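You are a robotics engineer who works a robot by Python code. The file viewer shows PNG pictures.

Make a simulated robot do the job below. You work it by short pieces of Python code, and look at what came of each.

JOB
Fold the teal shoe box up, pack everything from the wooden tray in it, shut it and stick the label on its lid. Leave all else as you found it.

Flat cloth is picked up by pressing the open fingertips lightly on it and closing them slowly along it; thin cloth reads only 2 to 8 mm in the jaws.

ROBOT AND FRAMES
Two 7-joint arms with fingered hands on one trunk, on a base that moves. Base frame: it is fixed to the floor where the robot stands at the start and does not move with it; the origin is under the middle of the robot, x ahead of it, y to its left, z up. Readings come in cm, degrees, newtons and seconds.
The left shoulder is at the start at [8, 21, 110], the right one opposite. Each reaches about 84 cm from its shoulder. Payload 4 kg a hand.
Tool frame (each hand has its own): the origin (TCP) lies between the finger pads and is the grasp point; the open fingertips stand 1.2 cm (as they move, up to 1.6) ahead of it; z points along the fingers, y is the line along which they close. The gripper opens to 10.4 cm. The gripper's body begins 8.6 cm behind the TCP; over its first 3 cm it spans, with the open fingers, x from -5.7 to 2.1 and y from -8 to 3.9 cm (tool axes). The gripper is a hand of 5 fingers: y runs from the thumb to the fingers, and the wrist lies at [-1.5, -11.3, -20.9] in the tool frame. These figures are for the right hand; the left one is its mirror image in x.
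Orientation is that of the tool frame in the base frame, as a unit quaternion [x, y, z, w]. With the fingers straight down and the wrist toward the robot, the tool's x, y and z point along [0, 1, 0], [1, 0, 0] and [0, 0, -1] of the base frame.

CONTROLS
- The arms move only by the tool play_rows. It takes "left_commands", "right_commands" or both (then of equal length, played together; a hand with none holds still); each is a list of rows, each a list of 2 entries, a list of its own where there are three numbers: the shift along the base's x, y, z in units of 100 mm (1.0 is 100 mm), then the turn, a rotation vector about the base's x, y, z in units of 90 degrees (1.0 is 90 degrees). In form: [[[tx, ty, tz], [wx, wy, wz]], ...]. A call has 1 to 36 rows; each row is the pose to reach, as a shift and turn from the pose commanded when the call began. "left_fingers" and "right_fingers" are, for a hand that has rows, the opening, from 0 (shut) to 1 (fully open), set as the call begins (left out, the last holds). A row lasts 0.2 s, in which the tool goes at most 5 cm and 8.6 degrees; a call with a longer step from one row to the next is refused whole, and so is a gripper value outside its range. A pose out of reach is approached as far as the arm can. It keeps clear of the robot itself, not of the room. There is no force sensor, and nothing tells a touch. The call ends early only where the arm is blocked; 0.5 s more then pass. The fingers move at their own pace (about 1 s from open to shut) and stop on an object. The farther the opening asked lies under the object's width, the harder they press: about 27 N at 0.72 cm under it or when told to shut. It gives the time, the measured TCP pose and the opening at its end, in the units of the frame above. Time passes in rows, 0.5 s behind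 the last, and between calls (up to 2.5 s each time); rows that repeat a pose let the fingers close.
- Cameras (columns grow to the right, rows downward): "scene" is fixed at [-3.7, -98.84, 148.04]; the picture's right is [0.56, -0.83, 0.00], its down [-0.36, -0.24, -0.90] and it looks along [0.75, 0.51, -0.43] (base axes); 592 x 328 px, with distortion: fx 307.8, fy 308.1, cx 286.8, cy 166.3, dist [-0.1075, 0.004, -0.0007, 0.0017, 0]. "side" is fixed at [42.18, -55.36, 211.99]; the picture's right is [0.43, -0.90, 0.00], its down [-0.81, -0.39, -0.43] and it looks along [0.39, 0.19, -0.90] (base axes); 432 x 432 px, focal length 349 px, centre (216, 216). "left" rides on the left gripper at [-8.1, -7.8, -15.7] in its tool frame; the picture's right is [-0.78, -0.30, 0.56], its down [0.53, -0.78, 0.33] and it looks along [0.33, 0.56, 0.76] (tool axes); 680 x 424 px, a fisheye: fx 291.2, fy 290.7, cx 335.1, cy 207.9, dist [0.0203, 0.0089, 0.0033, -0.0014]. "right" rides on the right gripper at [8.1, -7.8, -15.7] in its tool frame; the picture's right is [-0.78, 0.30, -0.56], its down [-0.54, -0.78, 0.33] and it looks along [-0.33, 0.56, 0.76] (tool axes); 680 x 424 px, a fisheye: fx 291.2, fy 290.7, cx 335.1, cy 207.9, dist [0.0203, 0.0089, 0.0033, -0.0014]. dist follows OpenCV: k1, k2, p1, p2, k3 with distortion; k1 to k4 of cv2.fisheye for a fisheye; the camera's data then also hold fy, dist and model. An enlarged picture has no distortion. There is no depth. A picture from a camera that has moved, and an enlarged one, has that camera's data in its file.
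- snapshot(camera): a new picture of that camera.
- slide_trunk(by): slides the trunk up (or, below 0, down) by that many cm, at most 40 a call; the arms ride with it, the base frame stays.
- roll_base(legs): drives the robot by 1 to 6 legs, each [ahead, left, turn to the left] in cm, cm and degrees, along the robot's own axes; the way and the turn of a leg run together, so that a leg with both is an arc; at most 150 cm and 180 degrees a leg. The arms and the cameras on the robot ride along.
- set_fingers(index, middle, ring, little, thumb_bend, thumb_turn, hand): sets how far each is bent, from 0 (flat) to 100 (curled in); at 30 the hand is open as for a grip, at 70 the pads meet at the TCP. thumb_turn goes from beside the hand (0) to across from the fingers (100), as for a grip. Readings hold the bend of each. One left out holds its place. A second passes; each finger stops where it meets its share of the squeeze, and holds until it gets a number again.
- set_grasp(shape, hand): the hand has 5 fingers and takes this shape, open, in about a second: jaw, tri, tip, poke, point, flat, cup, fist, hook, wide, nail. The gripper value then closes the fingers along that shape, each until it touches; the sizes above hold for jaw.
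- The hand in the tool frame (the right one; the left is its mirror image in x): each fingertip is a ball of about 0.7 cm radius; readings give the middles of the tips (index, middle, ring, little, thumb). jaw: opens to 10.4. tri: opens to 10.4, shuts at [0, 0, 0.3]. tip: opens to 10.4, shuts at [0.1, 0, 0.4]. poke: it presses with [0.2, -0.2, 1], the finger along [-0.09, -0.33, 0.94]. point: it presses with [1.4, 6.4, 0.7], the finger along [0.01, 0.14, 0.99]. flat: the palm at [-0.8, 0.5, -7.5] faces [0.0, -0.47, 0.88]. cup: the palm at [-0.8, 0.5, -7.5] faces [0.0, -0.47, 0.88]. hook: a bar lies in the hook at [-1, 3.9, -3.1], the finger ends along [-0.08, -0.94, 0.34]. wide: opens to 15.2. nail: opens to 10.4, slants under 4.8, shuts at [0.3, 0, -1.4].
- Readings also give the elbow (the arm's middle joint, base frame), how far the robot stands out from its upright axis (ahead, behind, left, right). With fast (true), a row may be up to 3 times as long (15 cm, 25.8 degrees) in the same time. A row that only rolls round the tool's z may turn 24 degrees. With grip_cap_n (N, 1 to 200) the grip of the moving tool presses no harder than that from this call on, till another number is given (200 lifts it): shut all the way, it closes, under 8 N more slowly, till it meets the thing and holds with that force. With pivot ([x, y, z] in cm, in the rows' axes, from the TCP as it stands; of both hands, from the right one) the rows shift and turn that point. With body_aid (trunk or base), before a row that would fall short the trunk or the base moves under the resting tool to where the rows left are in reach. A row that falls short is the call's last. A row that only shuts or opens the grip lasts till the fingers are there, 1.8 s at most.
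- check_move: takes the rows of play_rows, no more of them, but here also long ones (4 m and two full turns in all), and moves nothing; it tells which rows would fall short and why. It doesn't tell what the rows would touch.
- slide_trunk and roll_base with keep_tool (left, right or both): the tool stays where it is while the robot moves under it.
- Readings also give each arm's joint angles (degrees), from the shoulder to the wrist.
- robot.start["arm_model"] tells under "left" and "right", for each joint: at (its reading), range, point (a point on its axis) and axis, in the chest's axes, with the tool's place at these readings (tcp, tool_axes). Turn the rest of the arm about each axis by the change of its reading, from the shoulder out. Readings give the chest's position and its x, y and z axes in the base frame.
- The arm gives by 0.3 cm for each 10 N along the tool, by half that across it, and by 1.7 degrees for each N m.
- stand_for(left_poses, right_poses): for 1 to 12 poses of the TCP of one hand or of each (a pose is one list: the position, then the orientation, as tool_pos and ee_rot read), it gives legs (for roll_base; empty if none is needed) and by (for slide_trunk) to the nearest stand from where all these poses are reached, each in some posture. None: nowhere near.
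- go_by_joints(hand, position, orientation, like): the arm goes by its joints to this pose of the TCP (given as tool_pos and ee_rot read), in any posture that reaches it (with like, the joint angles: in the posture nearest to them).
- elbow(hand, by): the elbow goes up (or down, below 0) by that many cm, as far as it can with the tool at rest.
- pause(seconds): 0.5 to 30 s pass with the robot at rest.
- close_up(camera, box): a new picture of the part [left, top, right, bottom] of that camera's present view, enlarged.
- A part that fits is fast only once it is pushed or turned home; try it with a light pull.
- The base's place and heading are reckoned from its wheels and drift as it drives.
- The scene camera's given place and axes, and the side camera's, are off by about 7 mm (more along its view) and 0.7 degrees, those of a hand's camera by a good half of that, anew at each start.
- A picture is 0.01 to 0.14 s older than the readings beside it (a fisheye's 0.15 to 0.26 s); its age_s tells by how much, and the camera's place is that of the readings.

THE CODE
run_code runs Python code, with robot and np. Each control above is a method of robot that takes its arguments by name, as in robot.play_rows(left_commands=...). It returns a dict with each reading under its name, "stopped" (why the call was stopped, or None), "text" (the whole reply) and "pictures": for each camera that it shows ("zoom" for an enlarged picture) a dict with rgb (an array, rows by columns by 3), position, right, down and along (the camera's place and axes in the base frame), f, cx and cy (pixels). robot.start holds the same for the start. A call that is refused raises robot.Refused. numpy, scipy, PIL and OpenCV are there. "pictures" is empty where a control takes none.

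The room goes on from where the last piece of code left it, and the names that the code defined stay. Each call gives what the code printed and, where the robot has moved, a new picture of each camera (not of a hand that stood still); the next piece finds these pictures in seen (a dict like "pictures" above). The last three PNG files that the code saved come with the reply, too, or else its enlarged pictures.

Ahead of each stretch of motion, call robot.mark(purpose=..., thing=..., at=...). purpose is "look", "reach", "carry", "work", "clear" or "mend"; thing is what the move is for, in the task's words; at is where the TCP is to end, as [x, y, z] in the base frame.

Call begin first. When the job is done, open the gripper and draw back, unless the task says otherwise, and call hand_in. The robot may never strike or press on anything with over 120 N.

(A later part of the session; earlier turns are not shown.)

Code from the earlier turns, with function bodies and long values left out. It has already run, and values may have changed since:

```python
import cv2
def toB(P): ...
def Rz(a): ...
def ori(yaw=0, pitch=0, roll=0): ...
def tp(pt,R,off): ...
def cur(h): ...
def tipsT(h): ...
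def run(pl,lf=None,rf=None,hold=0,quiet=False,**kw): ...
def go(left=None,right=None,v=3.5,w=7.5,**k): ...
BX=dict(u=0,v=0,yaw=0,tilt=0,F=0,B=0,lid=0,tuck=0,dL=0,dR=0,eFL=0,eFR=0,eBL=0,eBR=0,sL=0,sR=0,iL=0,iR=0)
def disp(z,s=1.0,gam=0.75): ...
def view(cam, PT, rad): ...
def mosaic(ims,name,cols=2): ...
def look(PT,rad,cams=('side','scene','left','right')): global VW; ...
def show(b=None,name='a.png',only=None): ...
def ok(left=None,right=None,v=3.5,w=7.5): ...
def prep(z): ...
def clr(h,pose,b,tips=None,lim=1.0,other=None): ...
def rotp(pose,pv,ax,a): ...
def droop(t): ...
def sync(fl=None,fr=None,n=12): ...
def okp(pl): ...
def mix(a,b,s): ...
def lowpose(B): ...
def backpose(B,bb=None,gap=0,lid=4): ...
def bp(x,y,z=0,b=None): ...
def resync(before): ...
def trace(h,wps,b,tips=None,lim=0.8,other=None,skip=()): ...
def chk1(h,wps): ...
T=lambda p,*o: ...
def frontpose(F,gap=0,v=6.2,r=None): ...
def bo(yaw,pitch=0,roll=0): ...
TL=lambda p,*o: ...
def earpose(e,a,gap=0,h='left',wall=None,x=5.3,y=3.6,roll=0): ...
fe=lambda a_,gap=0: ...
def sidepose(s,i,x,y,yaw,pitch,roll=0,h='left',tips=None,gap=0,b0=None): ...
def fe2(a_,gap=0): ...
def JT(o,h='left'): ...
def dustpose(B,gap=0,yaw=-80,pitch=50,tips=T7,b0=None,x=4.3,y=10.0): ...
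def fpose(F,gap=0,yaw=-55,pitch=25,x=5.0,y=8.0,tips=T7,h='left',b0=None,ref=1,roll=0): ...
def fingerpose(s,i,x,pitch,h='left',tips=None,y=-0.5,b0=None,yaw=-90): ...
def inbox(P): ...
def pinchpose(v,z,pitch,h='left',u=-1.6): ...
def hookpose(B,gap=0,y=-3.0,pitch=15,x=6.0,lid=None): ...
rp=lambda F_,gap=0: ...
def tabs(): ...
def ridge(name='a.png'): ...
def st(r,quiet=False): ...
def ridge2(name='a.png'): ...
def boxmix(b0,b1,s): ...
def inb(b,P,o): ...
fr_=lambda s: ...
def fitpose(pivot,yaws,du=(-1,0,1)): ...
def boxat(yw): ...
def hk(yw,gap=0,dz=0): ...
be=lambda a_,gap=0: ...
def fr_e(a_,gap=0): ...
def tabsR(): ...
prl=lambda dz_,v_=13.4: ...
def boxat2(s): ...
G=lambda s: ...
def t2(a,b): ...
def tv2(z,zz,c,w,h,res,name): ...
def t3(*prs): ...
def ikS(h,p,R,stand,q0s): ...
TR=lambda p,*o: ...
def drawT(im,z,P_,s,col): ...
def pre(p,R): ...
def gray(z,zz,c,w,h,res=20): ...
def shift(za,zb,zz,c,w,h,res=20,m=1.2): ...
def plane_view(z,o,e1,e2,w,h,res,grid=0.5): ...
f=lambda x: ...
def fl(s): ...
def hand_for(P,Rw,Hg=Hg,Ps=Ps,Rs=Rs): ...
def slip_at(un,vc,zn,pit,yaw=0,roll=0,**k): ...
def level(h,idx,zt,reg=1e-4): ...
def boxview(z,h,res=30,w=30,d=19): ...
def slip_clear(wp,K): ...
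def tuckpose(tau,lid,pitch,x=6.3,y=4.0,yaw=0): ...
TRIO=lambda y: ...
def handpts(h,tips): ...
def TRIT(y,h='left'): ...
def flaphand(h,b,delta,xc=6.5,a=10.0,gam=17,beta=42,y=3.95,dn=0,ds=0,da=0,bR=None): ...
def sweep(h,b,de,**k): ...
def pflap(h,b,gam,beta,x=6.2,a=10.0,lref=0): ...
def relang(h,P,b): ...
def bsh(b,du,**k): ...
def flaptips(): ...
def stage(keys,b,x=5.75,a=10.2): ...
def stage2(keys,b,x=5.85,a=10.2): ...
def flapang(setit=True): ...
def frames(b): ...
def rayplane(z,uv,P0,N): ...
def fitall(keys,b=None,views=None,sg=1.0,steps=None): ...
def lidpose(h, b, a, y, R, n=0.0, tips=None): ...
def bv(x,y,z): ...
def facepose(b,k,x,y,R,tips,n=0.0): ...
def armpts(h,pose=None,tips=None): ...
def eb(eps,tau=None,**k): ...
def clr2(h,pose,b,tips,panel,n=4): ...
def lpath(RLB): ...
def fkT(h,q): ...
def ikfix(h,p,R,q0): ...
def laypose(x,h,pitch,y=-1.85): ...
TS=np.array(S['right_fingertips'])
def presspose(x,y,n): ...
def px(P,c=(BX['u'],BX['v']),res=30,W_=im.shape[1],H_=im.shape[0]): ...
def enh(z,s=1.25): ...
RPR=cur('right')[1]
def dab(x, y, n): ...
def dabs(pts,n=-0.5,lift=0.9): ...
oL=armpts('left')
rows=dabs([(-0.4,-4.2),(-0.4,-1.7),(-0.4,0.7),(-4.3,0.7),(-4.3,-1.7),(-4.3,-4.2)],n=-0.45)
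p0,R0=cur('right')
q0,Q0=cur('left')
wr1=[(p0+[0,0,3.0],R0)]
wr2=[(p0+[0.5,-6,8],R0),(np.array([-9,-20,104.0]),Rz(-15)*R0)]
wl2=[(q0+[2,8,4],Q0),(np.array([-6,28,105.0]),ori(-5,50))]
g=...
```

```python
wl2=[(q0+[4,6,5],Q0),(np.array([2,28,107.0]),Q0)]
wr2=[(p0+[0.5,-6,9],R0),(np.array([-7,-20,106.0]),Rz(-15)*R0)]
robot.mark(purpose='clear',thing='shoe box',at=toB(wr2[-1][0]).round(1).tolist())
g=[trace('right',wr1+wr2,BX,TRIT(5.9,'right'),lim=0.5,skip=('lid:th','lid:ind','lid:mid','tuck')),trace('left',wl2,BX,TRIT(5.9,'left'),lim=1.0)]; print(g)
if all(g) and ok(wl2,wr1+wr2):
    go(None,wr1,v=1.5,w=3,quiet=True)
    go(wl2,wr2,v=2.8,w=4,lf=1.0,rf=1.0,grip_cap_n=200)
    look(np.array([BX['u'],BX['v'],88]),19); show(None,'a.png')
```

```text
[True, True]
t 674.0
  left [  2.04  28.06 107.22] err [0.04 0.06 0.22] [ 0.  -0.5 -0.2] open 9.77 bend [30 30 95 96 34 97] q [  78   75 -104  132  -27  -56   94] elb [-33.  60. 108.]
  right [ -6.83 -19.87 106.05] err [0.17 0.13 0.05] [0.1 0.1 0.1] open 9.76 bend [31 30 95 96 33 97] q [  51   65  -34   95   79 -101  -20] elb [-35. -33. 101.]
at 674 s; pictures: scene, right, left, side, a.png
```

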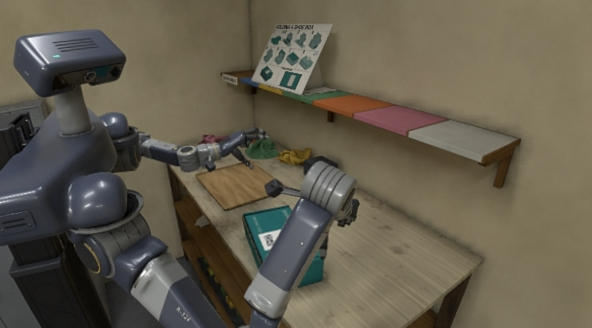

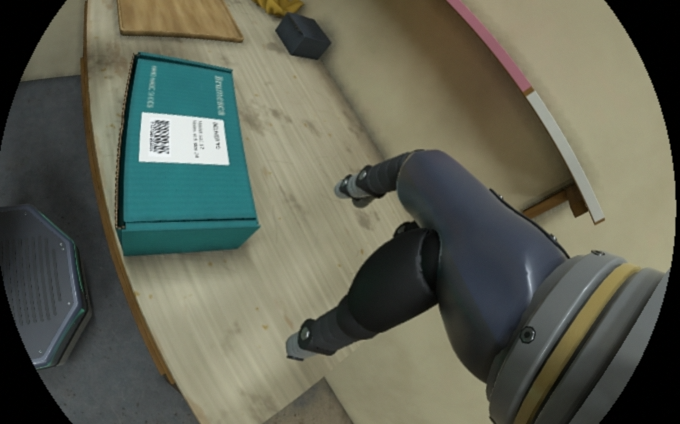

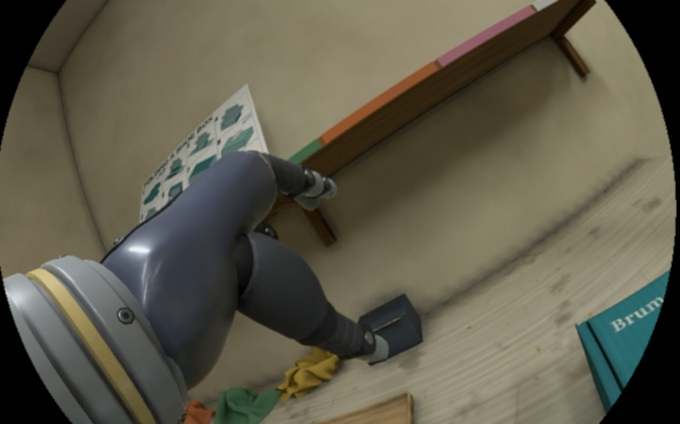

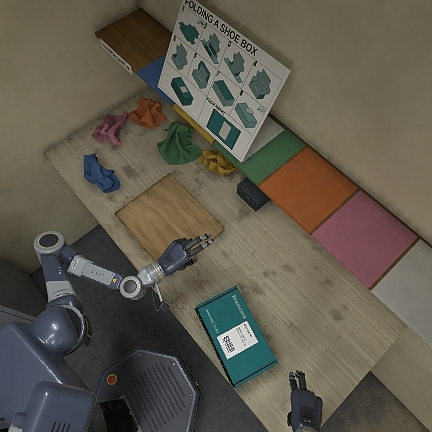

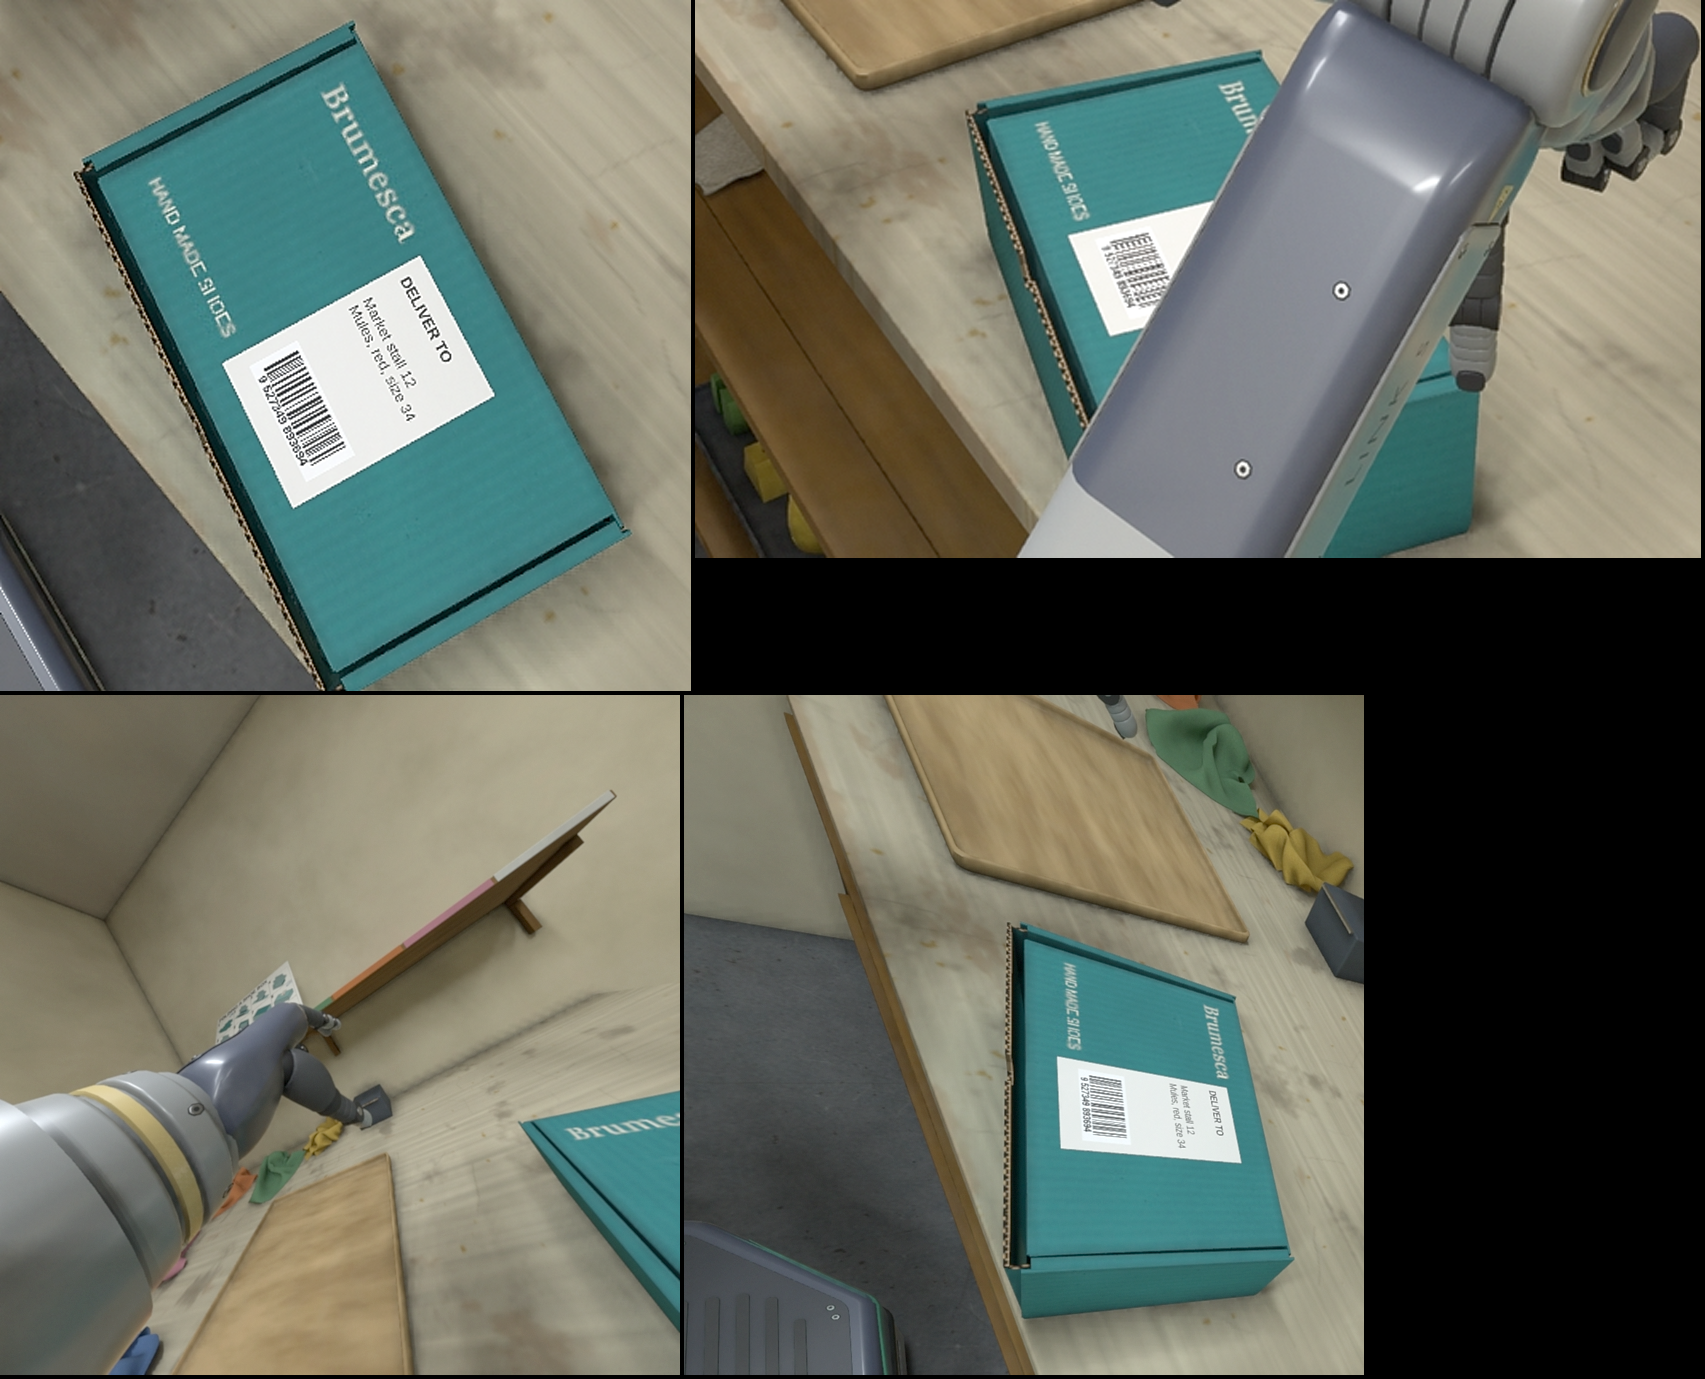

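```python
za=view('right',bp(0,0,8.6),15); r=robot.pause(seconds=10); st(r,True); zb=view('right',bp(0,0,8.6),15)
d=np.abs(cv2.GaussianBlur(za['rgb'],(0,0),2).astype(int)-cv2.GaussianBlur(zb['rgb'],(0,0),2)).max(2); print('change',d.max(),np.percentile(d,99.9))
s0=robot.start['pictures']['side']['rgb']; s1=robot.snapshot(camera='side')['pictures']['side']['rgb']
mosaic([cv2.resize(s0,None,fx=2,fy=2,interpolation=cv2.INTER_CUBIC),cv2.resize(s1,None,fx=2,fy=2,interpolation=cv2.INTER_CUBIC)],'a.png')
mosaic([disp(za,1.2),disp(zb,1.2)],'b.png')
```

```text
change 3 2.0
at 686 s; pictures: scene, side, a.png, b.png
```

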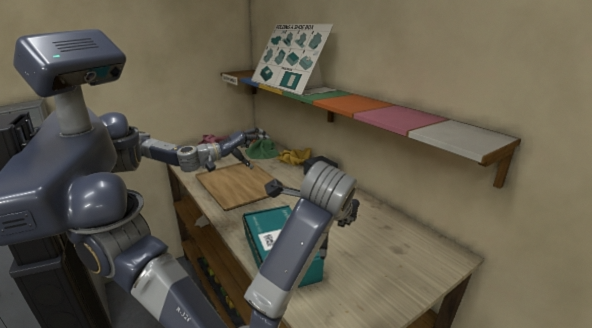

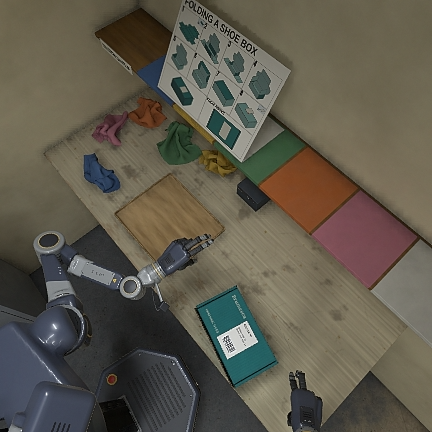

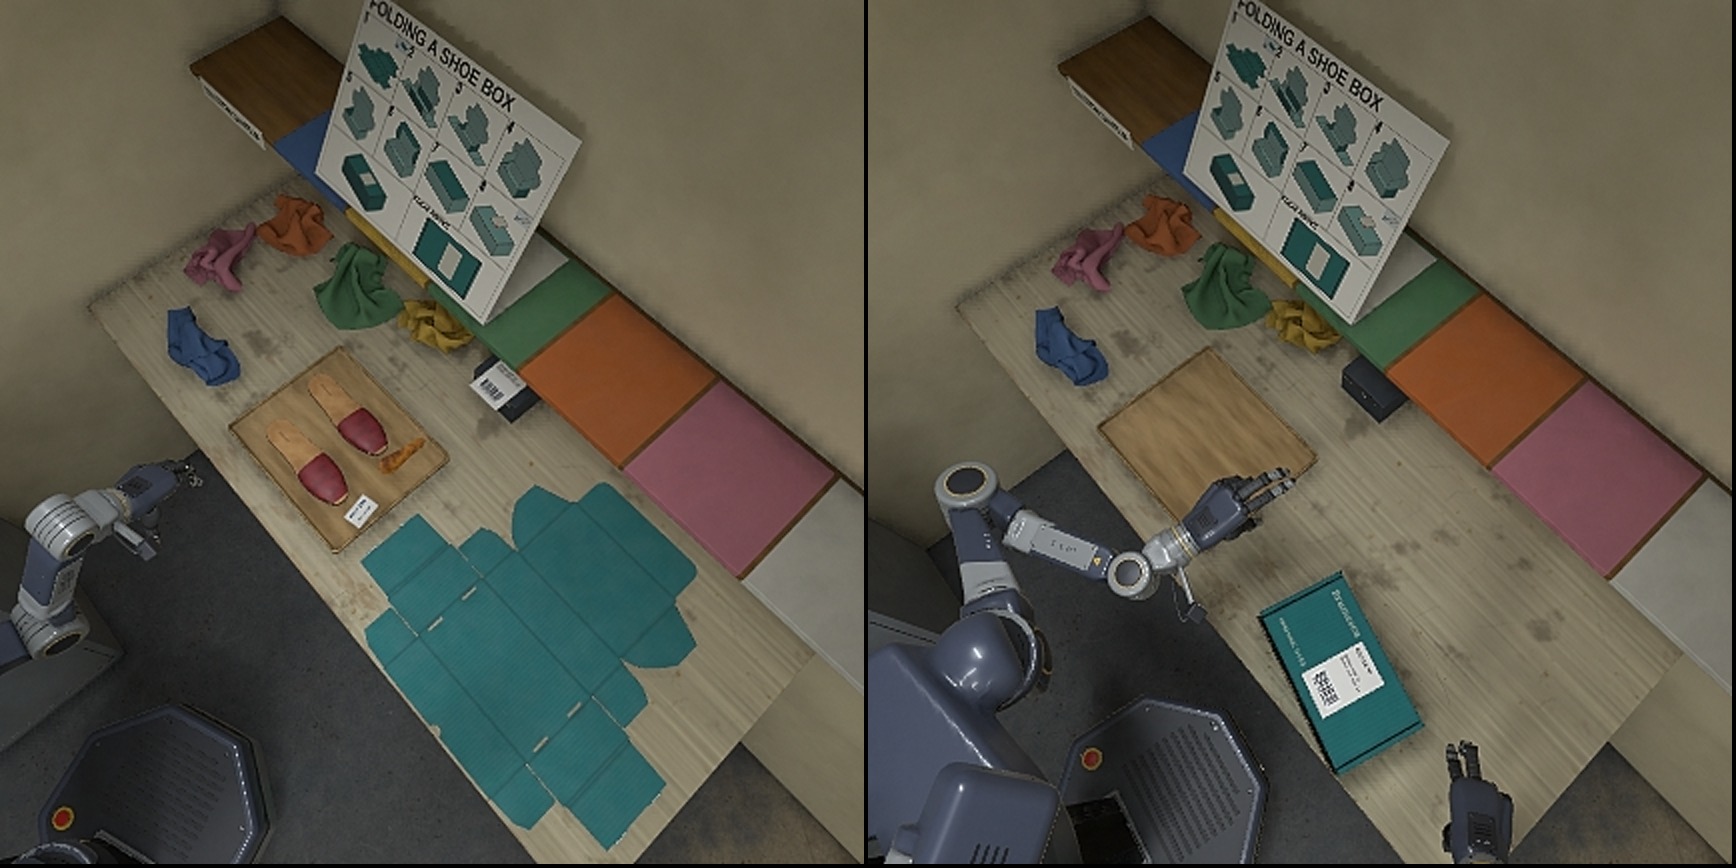

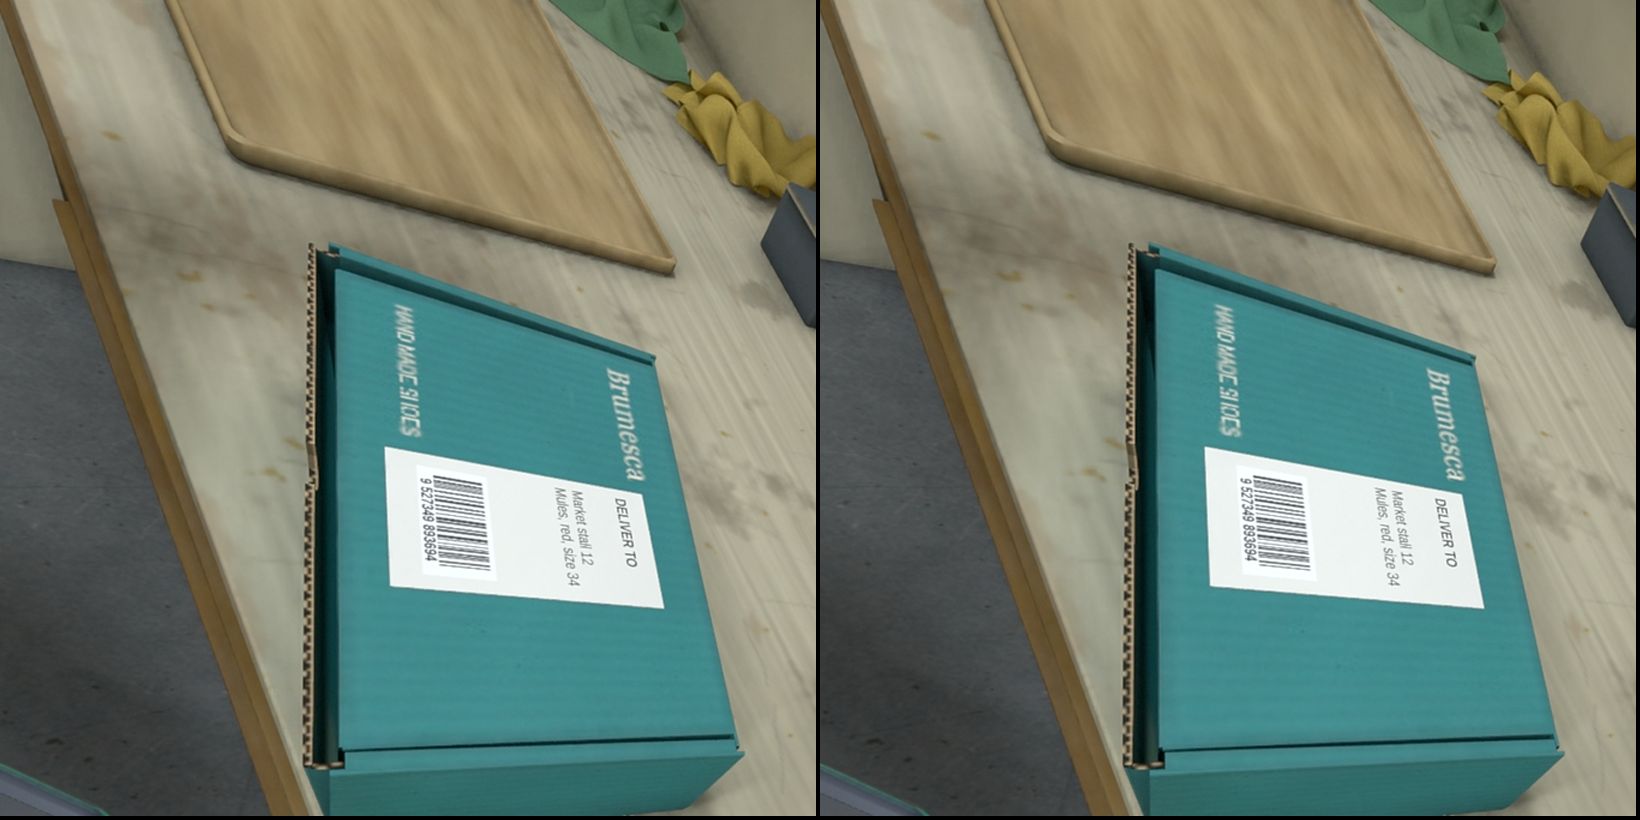

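Request:
hand_in()

```text
Handed in.
```

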